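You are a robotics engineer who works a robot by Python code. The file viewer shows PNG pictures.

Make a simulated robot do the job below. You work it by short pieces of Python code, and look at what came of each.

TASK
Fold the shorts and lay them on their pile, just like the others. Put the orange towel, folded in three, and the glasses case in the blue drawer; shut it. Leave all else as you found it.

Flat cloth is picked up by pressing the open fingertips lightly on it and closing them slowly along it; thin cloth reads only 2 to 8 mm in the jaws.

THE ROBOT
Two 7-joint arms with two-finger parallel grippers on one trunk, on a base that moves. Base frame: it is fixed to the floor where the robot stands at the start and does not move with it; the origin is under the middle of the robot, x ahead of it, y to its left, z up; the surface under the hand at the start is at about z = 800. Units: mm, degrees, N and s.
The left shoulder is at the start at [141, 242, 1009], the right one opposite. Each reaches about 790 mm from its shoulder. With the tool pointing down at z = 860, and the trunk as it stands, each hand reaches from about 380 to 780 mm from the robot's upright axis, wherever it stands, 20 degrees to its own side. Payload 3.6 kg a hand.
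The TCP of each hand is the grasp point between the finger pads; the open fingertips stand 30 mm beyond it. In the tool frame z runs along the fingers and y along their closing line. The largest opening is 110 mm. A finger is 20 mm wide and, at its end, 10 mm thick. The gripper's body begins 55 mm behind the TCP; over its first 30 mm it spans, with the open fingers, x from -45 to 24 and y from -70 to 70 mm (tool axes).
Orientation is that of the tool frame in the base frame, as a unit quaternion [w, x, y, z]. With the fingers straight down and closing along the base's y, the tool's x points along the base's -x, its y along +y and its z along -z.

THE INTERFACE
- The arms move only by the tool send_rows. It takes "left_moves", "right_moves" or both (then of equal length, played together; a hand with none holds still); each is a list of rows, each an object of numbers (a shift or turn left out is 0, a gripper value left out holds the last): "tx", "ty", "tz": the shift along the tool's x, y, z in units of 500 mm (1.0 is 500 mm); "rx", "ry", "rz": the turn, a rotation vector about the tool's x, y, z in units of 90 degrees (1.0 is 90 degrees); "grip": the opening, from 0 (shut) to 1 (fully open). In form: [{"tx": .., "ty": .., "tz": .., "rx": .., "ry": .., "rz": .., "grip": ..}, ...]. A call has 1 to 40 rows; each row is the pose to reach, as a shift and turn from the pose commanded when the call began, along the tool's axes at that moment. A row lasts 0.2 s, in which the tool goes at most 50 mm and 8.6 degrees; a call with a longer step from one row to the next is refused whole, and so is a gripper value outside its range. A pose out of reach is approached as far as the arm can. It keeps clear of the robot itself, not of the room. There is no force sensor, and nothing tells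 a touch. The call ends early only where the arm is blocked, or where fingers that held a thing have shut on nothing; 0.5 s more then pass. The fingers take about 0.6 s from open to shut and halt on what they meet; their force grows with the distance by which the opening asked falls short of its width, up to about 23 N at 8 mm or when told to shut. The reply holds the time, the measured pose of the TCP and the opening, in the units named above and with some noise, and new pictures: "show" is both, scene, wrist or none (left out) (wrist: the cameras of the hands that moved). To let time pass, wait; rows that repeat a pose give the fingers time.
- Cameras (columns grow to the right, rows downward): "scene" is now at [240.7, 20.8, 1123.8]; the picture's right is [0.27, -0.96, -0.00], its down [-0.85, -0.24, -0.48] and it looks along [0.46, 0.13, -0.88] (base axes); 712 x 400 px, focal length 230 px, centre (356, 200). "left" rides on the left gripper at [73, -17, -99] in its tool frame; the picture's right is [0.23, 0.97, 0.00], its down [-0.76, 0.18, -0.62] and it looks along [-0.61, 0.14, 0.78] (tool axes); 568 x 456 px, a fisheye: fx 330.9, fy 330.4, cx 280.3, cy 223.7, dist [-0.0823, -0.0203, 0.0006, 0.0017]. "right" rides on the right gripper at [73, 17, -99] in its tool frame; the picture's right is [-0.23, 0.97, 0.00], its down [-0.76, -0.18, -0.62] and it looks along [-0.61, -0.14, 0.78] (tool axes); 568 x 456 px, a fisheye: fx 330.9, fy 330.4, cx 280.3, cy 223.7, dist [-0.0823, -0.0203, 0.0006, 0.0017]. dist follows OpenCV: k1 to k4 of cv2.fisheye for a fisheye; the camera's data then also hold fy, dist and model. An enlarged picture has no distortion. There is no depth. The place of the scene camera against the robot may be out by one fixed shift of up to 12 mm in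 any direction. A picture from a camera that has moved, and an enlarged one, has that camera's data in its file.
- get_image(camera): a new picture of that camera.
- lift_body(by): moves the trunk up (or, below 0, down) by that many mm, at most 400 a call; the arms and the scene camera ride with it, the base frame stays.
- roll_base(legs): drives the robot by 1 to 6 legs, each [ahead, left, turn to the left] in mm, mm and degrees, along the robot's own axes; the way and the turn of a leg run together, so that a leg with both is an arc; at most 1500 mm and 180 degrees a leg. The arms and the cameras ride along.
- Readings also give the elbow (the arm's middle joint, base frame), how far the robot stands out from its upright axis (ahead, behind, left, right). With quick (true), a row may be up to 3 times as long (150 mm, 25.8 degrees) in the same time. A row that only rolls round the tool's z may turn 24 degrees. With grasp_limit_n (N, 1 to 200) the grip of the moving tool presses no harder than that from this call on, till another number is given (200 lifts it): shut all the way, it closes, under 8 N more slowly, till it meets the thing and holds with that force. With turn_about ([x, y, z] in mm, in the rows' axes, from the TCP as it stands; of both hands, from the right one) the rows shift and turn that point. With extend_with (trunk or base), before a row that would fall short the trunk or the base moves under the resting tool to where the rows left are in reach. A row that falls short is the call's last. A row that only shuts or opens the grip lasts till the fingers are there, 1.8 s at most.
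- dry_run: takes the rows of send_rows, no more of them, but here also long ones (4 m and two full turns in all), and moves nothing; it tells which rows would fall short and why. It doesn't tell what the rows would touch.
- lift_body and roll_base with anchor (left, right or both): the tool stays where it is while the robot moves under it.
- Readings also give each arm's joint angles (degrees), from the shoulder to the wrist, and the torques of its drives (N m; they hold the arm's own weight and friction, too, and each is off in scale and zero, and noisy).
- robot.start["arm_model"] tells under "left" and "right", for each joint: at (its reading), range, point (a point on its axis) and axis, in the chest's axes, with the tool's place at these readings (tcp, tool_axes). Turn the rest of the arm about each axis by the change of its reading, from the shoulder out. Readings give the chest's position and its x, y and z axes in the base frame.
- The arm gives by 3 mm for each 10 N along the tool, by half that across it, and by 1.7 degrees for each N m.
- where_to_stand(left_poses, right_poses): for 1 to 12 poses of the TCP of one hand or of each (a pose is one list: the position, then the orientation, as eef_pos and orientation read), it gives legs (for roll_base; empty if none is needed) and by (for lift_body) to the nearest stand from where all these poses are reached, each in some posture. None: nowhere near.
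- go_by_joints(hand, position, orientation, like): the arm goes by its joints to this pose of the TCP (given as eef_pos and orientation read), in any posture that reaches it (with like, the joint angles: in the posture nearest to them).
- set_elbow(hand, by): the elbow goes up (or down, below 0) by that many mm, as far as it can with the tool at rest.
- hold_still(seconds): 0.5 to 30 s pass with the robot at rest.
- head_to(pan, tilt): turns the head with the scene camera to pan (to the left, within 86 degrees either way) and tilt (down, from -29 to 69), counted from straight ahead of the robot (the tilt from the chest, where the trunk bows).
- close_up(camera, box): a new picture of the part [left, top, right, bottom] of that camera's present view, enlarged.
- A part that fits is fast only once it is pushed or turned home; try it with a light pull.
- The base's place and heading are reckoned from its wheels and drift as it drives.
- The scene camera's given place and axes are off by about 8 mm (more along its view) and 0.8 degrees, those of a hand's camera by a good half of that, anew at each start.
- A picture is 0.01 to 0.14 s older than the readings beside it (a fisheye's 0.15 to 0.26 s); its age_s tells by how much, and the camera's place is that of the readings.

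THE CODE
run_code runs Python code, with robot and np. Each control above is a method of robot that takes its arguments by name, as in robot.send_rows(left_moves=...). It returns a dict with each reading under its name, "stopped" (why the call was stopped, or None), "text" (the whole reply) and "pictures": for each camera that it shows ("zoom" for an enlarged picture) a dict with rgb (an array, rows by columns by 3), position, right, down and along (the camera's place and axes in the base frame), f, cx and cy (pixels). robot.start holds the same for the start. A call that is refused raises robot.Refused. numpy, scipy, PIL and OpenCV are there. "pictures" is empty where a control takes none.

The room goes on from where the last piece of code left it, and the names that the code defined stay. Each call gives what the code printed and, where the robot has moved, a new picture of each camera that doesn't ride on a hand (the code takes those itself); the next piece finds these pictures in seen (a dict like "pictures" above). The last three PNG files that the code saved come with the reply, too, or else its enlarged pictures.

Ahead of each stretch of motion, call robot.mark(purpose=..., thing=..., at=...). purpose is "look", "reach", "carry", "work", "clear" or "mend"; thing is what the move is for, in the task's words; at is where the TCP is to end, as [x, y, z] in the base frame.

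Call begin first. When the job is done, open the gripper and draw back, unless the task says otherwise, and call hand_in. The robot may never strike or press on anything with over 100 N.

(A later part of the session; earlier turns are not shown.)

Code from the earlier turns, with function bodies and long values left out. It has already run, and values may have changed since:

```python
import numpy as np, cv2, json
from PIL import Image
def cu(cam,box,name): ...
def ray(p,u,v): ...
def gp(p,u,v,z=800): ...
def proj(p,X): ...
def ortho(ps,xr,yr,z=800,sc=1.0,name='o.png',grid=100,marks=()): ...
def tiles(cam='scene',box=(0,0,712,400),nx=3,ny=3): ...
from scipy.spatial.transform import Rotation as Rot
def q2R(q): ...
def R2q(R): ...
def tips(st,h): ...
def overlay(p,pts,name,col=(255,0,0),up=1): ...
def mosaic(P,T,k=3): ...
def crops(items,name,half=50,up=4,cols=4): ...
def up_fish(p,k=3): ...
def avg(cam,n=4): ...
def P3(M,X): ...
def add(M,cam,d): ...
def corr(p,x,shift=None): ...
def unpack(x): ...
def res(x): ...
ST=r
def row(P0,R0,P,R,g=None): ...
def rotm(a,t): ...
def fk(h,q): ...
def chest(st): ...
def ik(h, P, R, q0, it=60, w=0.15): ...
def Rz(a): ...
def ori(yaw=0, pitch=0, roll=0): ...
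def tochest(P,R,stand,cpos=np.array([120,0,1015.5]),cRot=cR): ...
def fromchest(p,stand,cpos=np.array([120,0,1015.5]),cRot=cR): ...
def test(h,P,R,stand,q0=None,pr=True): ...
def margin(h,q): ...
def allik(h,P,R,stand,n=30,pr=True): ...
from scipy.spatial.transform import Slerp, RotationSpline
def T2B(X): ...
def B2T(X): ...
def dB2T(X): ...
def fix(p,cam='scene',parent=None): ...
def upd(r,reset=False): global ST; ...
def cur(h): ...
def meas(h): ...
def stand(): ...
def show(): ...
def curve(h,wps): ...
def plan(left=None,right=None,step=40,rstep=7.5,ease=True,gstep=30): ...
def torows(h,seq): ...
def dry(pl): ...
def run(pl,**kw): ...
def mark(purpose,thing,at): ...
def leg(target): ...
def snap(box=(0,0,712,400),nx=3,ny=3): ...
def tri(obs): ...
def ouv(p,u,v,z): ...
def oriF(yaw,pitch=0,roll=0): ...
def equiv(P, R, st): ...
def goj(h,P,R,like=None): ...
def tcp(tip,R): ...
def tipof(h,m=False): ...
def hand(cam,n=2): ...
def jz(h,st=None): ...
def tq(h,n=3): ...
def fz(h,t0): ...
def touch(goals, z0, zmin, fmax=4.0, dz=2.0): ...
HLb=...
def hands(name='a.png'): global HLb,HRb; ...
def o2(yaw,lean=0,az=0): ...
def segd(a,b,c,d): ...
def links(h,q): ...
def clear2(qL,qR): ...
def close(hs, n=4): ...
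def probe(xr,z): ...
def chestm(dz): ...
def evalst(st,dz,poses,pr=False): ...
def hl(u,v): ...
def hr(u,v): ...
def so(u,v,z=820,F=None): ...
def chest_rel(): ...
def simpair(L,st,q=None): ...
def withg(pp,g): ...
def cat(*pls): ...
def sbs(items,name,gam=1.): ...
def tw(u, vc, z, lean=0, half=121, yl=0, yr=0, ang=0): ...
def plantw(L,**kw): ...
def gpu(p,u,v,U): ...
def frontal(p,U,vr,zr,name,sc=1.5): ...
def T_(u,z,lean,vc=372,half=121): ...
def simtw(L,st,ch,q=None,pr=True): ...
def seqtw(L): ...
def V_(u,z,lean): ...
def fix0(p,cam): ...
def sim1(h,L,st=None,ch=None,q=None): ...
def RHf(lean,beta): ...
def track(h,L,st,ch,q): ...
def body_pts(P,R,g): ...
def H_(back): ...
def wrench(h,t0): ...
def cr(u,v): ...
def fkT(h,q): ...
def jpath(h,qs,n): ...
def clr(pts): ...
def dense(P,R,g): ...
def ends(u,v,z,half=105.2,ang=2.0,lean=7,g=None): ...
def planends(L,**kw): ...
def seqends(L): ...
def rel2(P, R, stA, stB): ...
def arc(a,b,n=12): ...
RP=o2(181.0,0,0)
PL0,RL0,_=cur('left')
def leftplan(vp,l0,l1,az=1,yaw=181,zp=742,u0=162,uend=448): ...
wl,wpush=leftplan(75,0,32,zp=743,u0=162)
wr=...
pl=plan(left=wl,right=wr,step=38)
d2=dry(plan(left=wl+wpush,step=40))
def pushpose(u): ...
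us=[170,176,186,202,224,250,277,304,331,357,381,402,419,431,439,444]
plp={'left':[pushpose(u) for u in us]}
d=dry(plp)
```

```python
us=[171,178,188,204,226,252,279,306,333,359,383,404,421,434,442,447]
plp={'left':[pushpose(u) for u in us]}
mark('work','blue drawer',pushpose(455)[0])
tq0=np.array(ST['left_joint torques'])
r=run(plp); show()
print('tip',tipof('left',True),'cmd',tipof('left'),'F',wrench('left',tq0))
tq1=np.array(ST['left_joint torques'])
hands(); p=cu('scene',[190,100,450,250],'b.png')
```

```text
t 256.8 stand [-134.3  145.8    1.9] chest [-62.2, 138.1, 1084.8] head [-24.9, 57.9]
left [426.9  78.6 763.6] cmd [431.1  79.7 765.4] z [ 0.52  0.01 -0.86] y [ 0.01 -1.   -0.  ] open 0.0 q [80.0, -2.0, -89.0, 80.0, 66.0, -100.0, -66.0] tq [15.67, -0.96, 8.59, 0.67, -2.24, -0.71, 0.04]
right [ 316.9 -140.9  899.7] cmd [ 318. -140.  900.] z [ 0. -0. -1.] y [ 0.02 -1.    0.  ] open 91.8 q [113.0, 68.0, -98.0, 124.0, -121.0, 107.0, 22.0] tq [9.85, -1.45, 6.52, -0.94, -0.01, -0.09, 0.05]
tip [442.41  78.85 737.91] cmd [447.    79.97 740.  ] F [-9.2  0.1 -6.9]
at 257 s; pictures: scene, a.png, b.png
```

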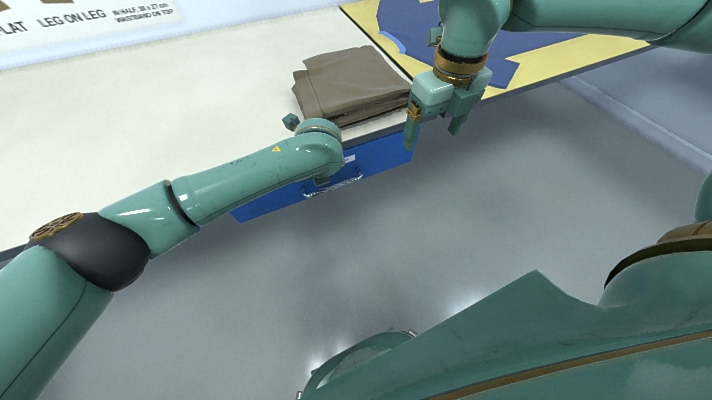

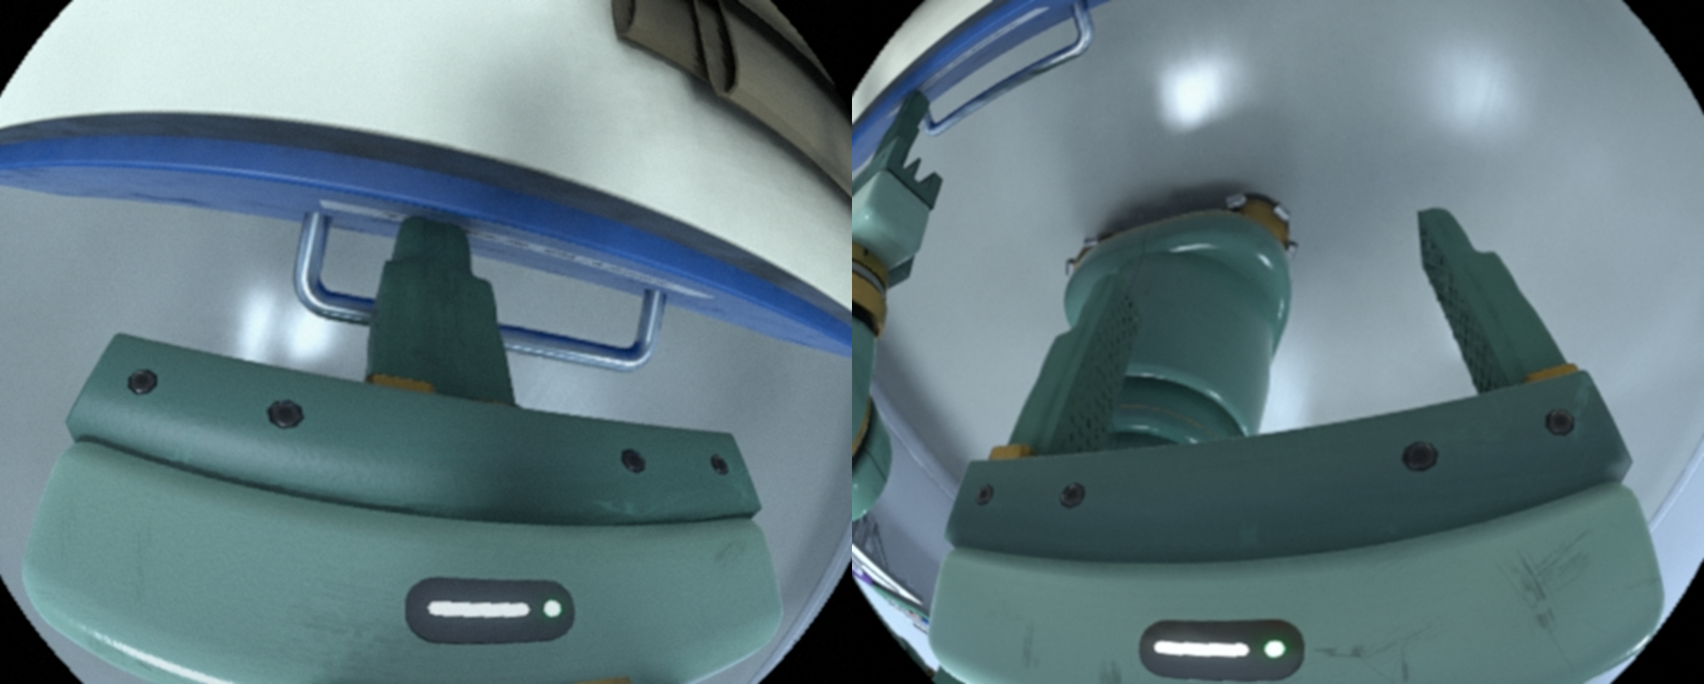

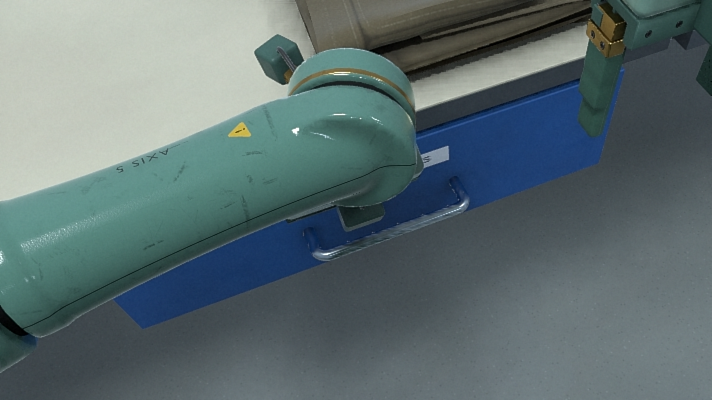

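```python
lag0=tipof('left')[0]-tipof('left',True)[0]
prev=tipof('left',True)[0]
for u in (453,457,460,463,466):
    r=run({'left':[pushpose(u)]})
    t=tipof('left',True); Fw=wrench('left',tq1)
    print(u,'tip',t.round(1),'lag',round(u-t[0],1),'dF',Fw)
    if r['stopped'] or u-t[0]>lag0+3.0 or Fw[0]<-12: break
hands(); p=cu('scene',[190,100,450,250],'b.png')
```

```text
453 tip [448.5  78.9 737.8] lag 4.5 dF [-0.5  0.1  0.1]
457 tip [448.8  78.7 738.1] lag 8.2 dF [-11.    4.5   1.6]
at 258 s; pictures: scene, a.png, b.png
```

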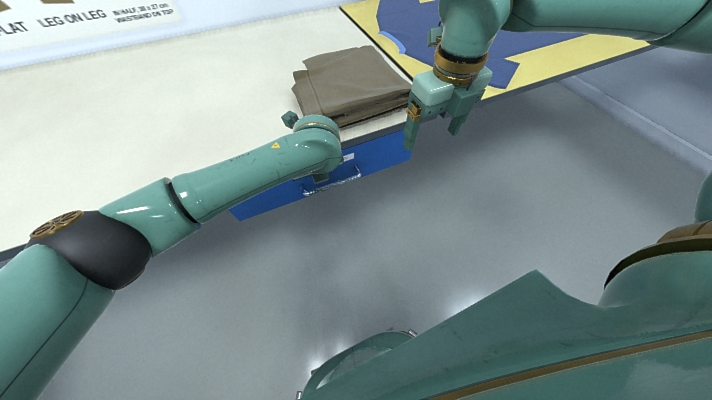

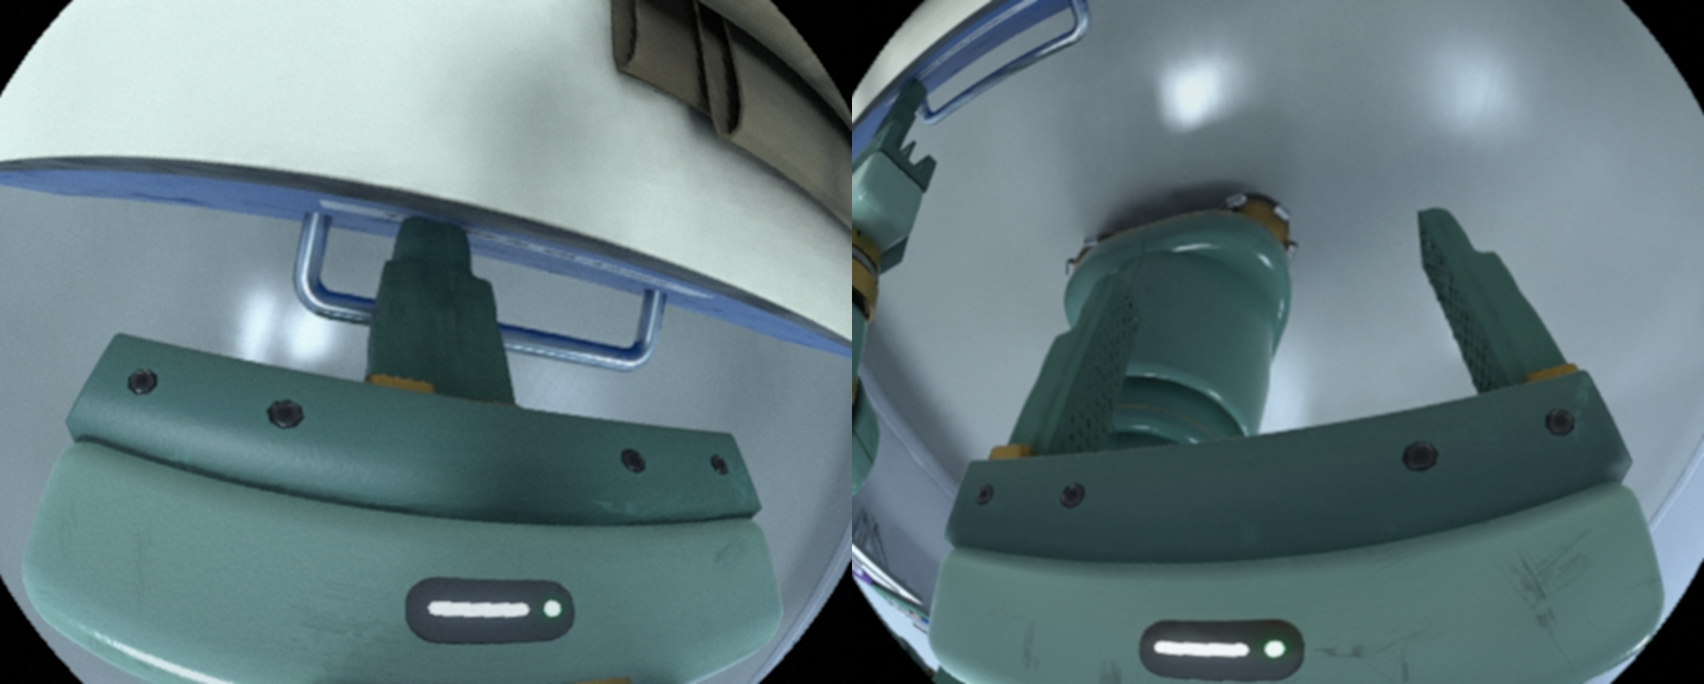

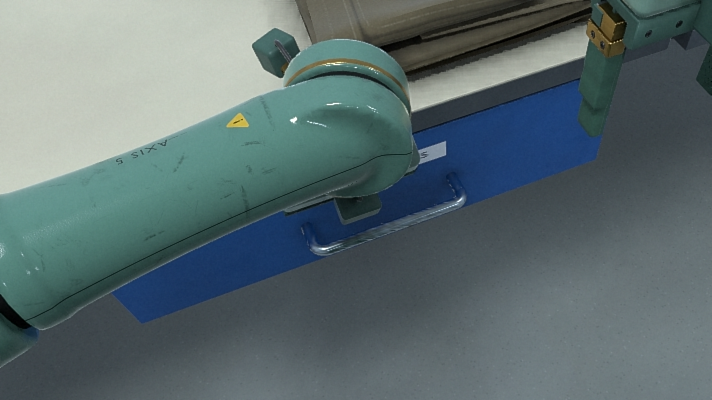

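```python
R1=o2(181,30,1);R2=o2(186,18,1);R3=o2(195,5,1)
wl=[(tcp((425,81,748),R1),R1,0),(tcp((365,140,795),R2),R2,45),(tcp((315,240,860),R3),R3,92)]
pl=plan(left=wl,step=42); d=dry(pl)
if 'every row' in d['text']:
    mark('clear','blue drawer',wl[-1][0])
    r=run(pl); show()
    M=snap(); F=fix(M); Image.fromarray(M['rgb']).resize((1424,800)).save('s.png'); hands()
    p=cu('scene',[270,30,440,145],'b.png')
    im=Image.open('b.png'); im.resize((im.width*2,im.height*2)).save('b.png')
```

```text
8 rows: every row is in reach
t 259.9 stand [-134.3  145.7    1.9] chest [-61.8, 138.3, 1084.7] head [-24.9, 57.9]
left [311.8 240.1 890.2] cmd [312.4 240.  889.9] z [ 0.09 -0.   -1.  ] y [ 0.25 -0.97  0.02] open 92.5 q [96.0, 29.0, -80.0, 119.0, 122.0, -121.0, -37.0] tq [11.46, -0.52, 6.84, 0.09, -0.02, -0.19, 0.02]
right [ 317.2 -141.   899.4] cmd [ 318. -140.  900.] z [ 0.  0. -1.] y [ 0.02 -1.    0.  ] open 91.8 q [113.0, 68.0, -98.0, 124.0, -121.0, 107.0, 22.0] tq [10.2, -2.07, 6.53, -0.73, -0.1, 0.06, 0.11]
at 260 s; pictures: scene, s.png, a.png, b.png
```

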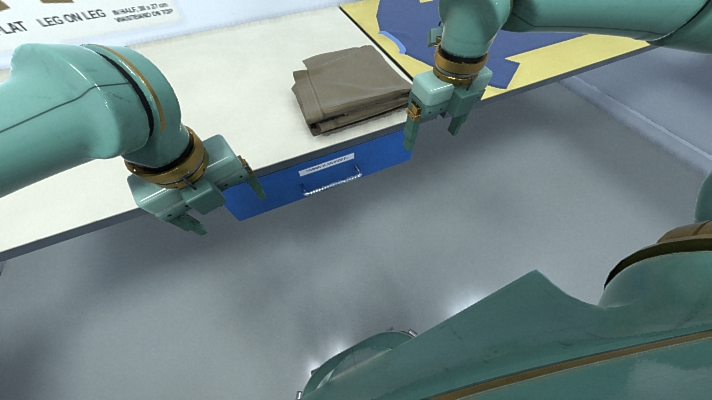

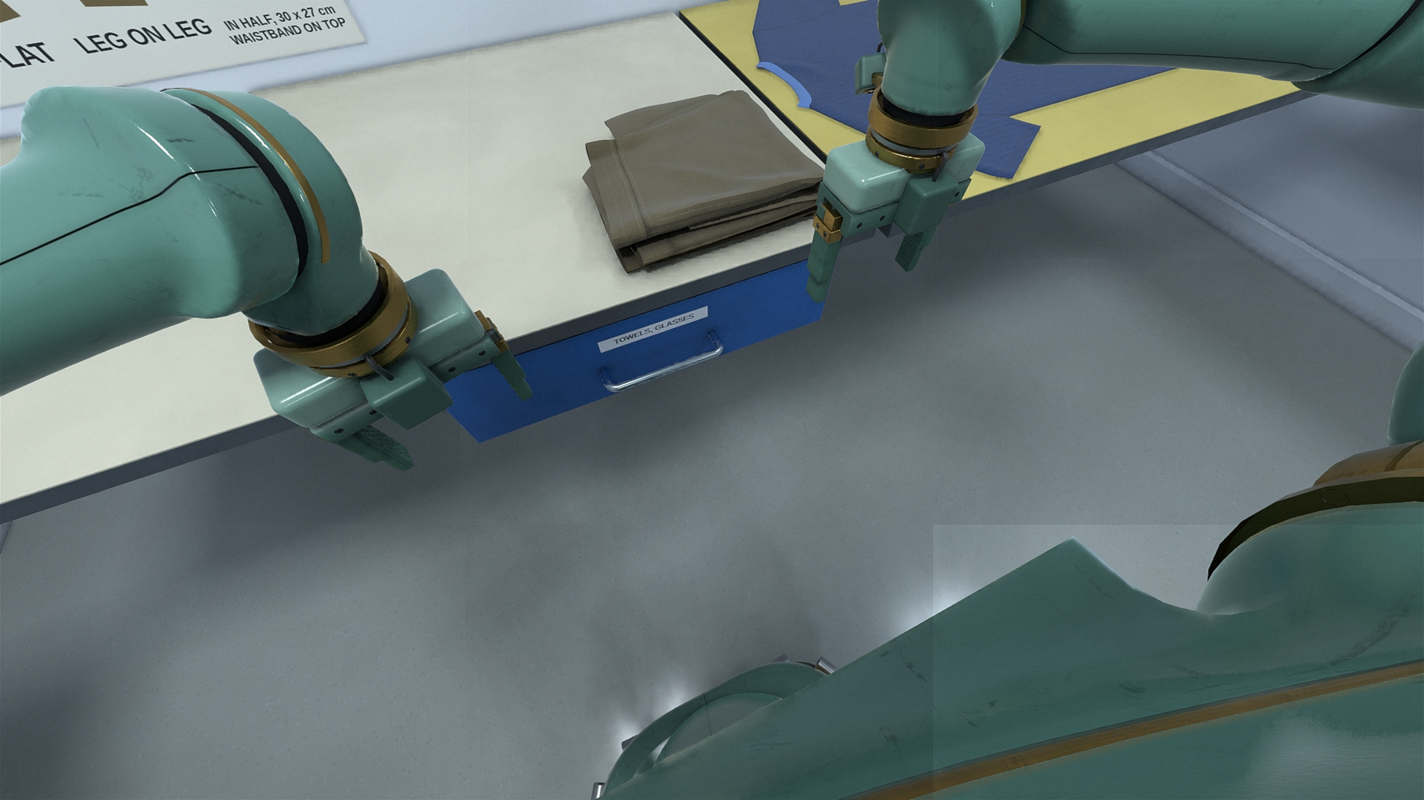

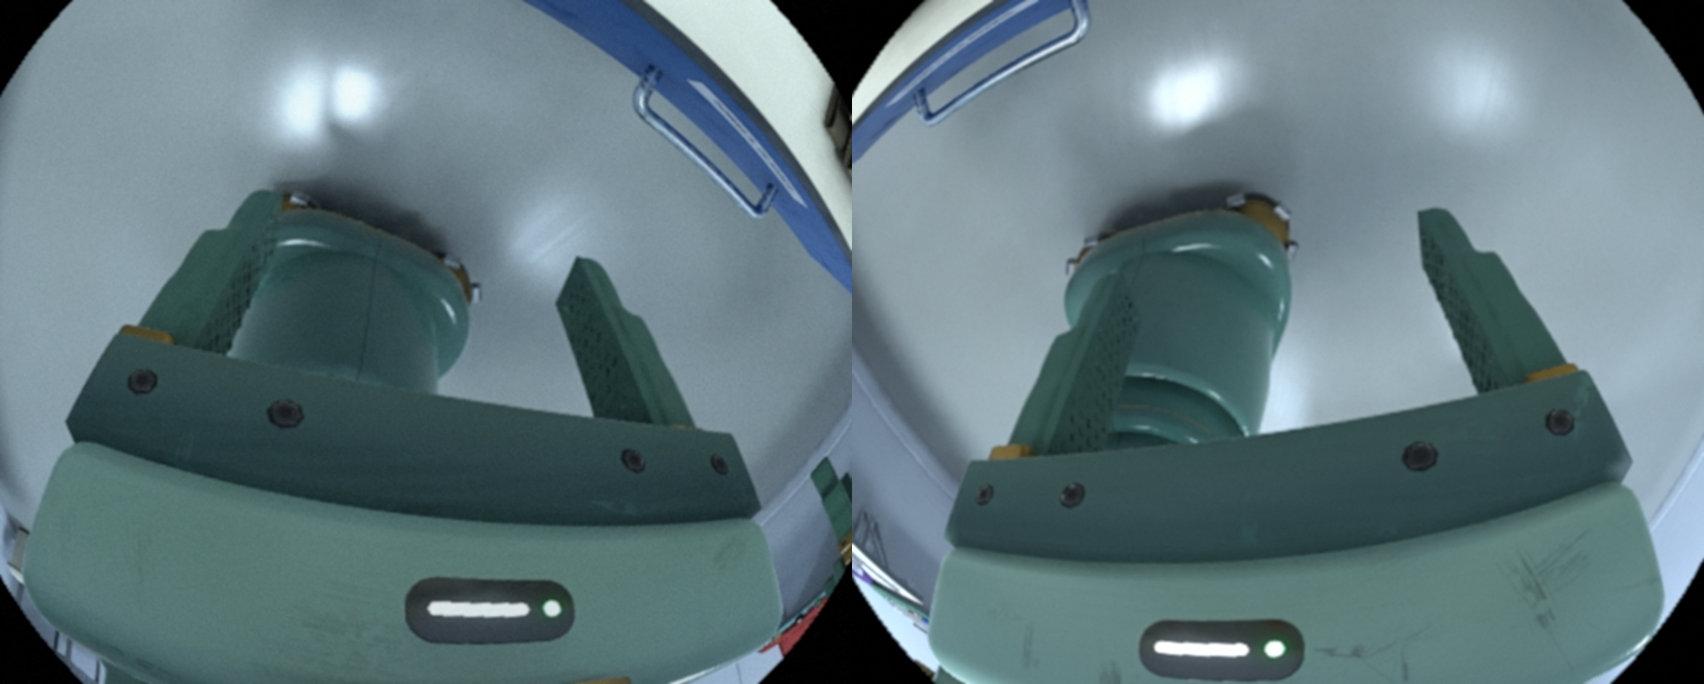

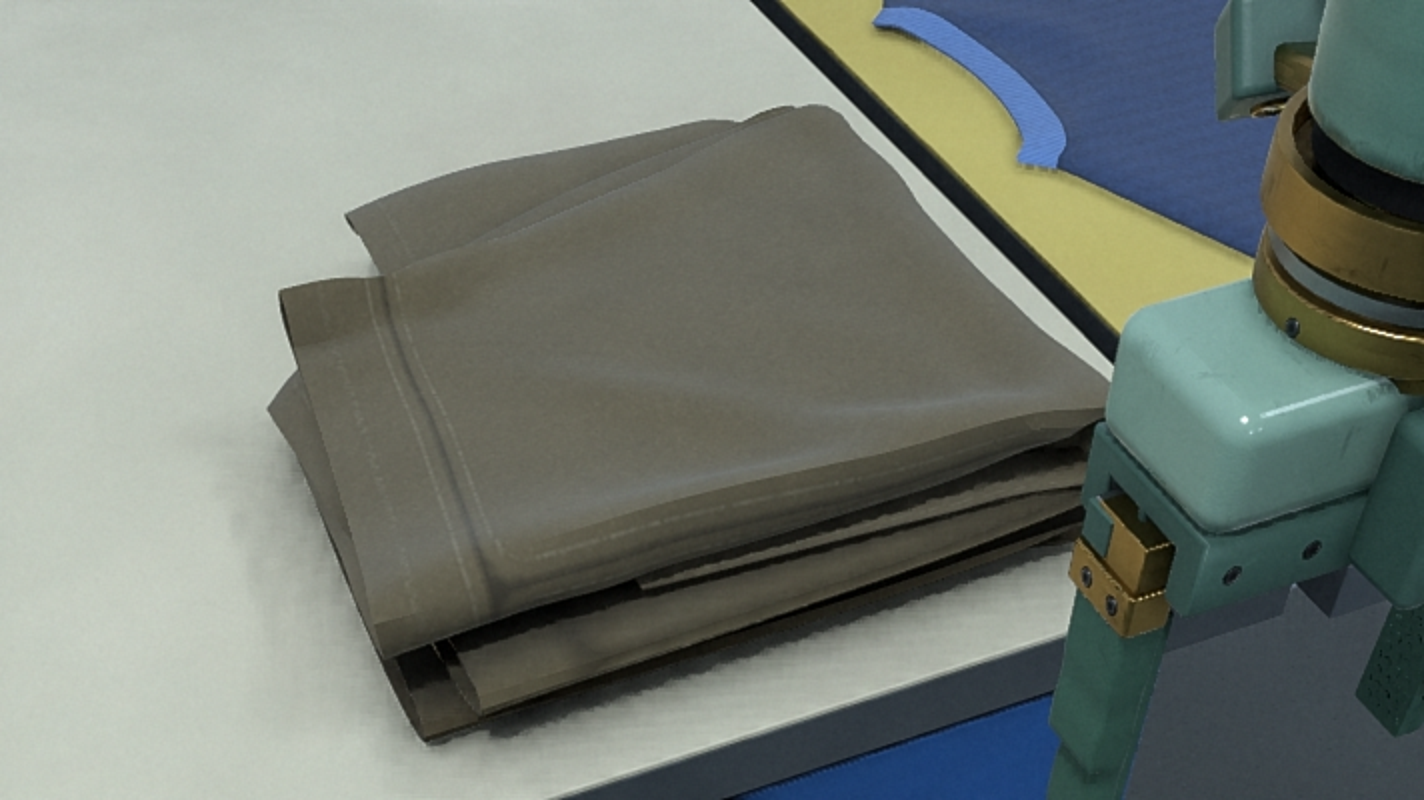

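Request:
hand_in()

```text
Handed in.
```

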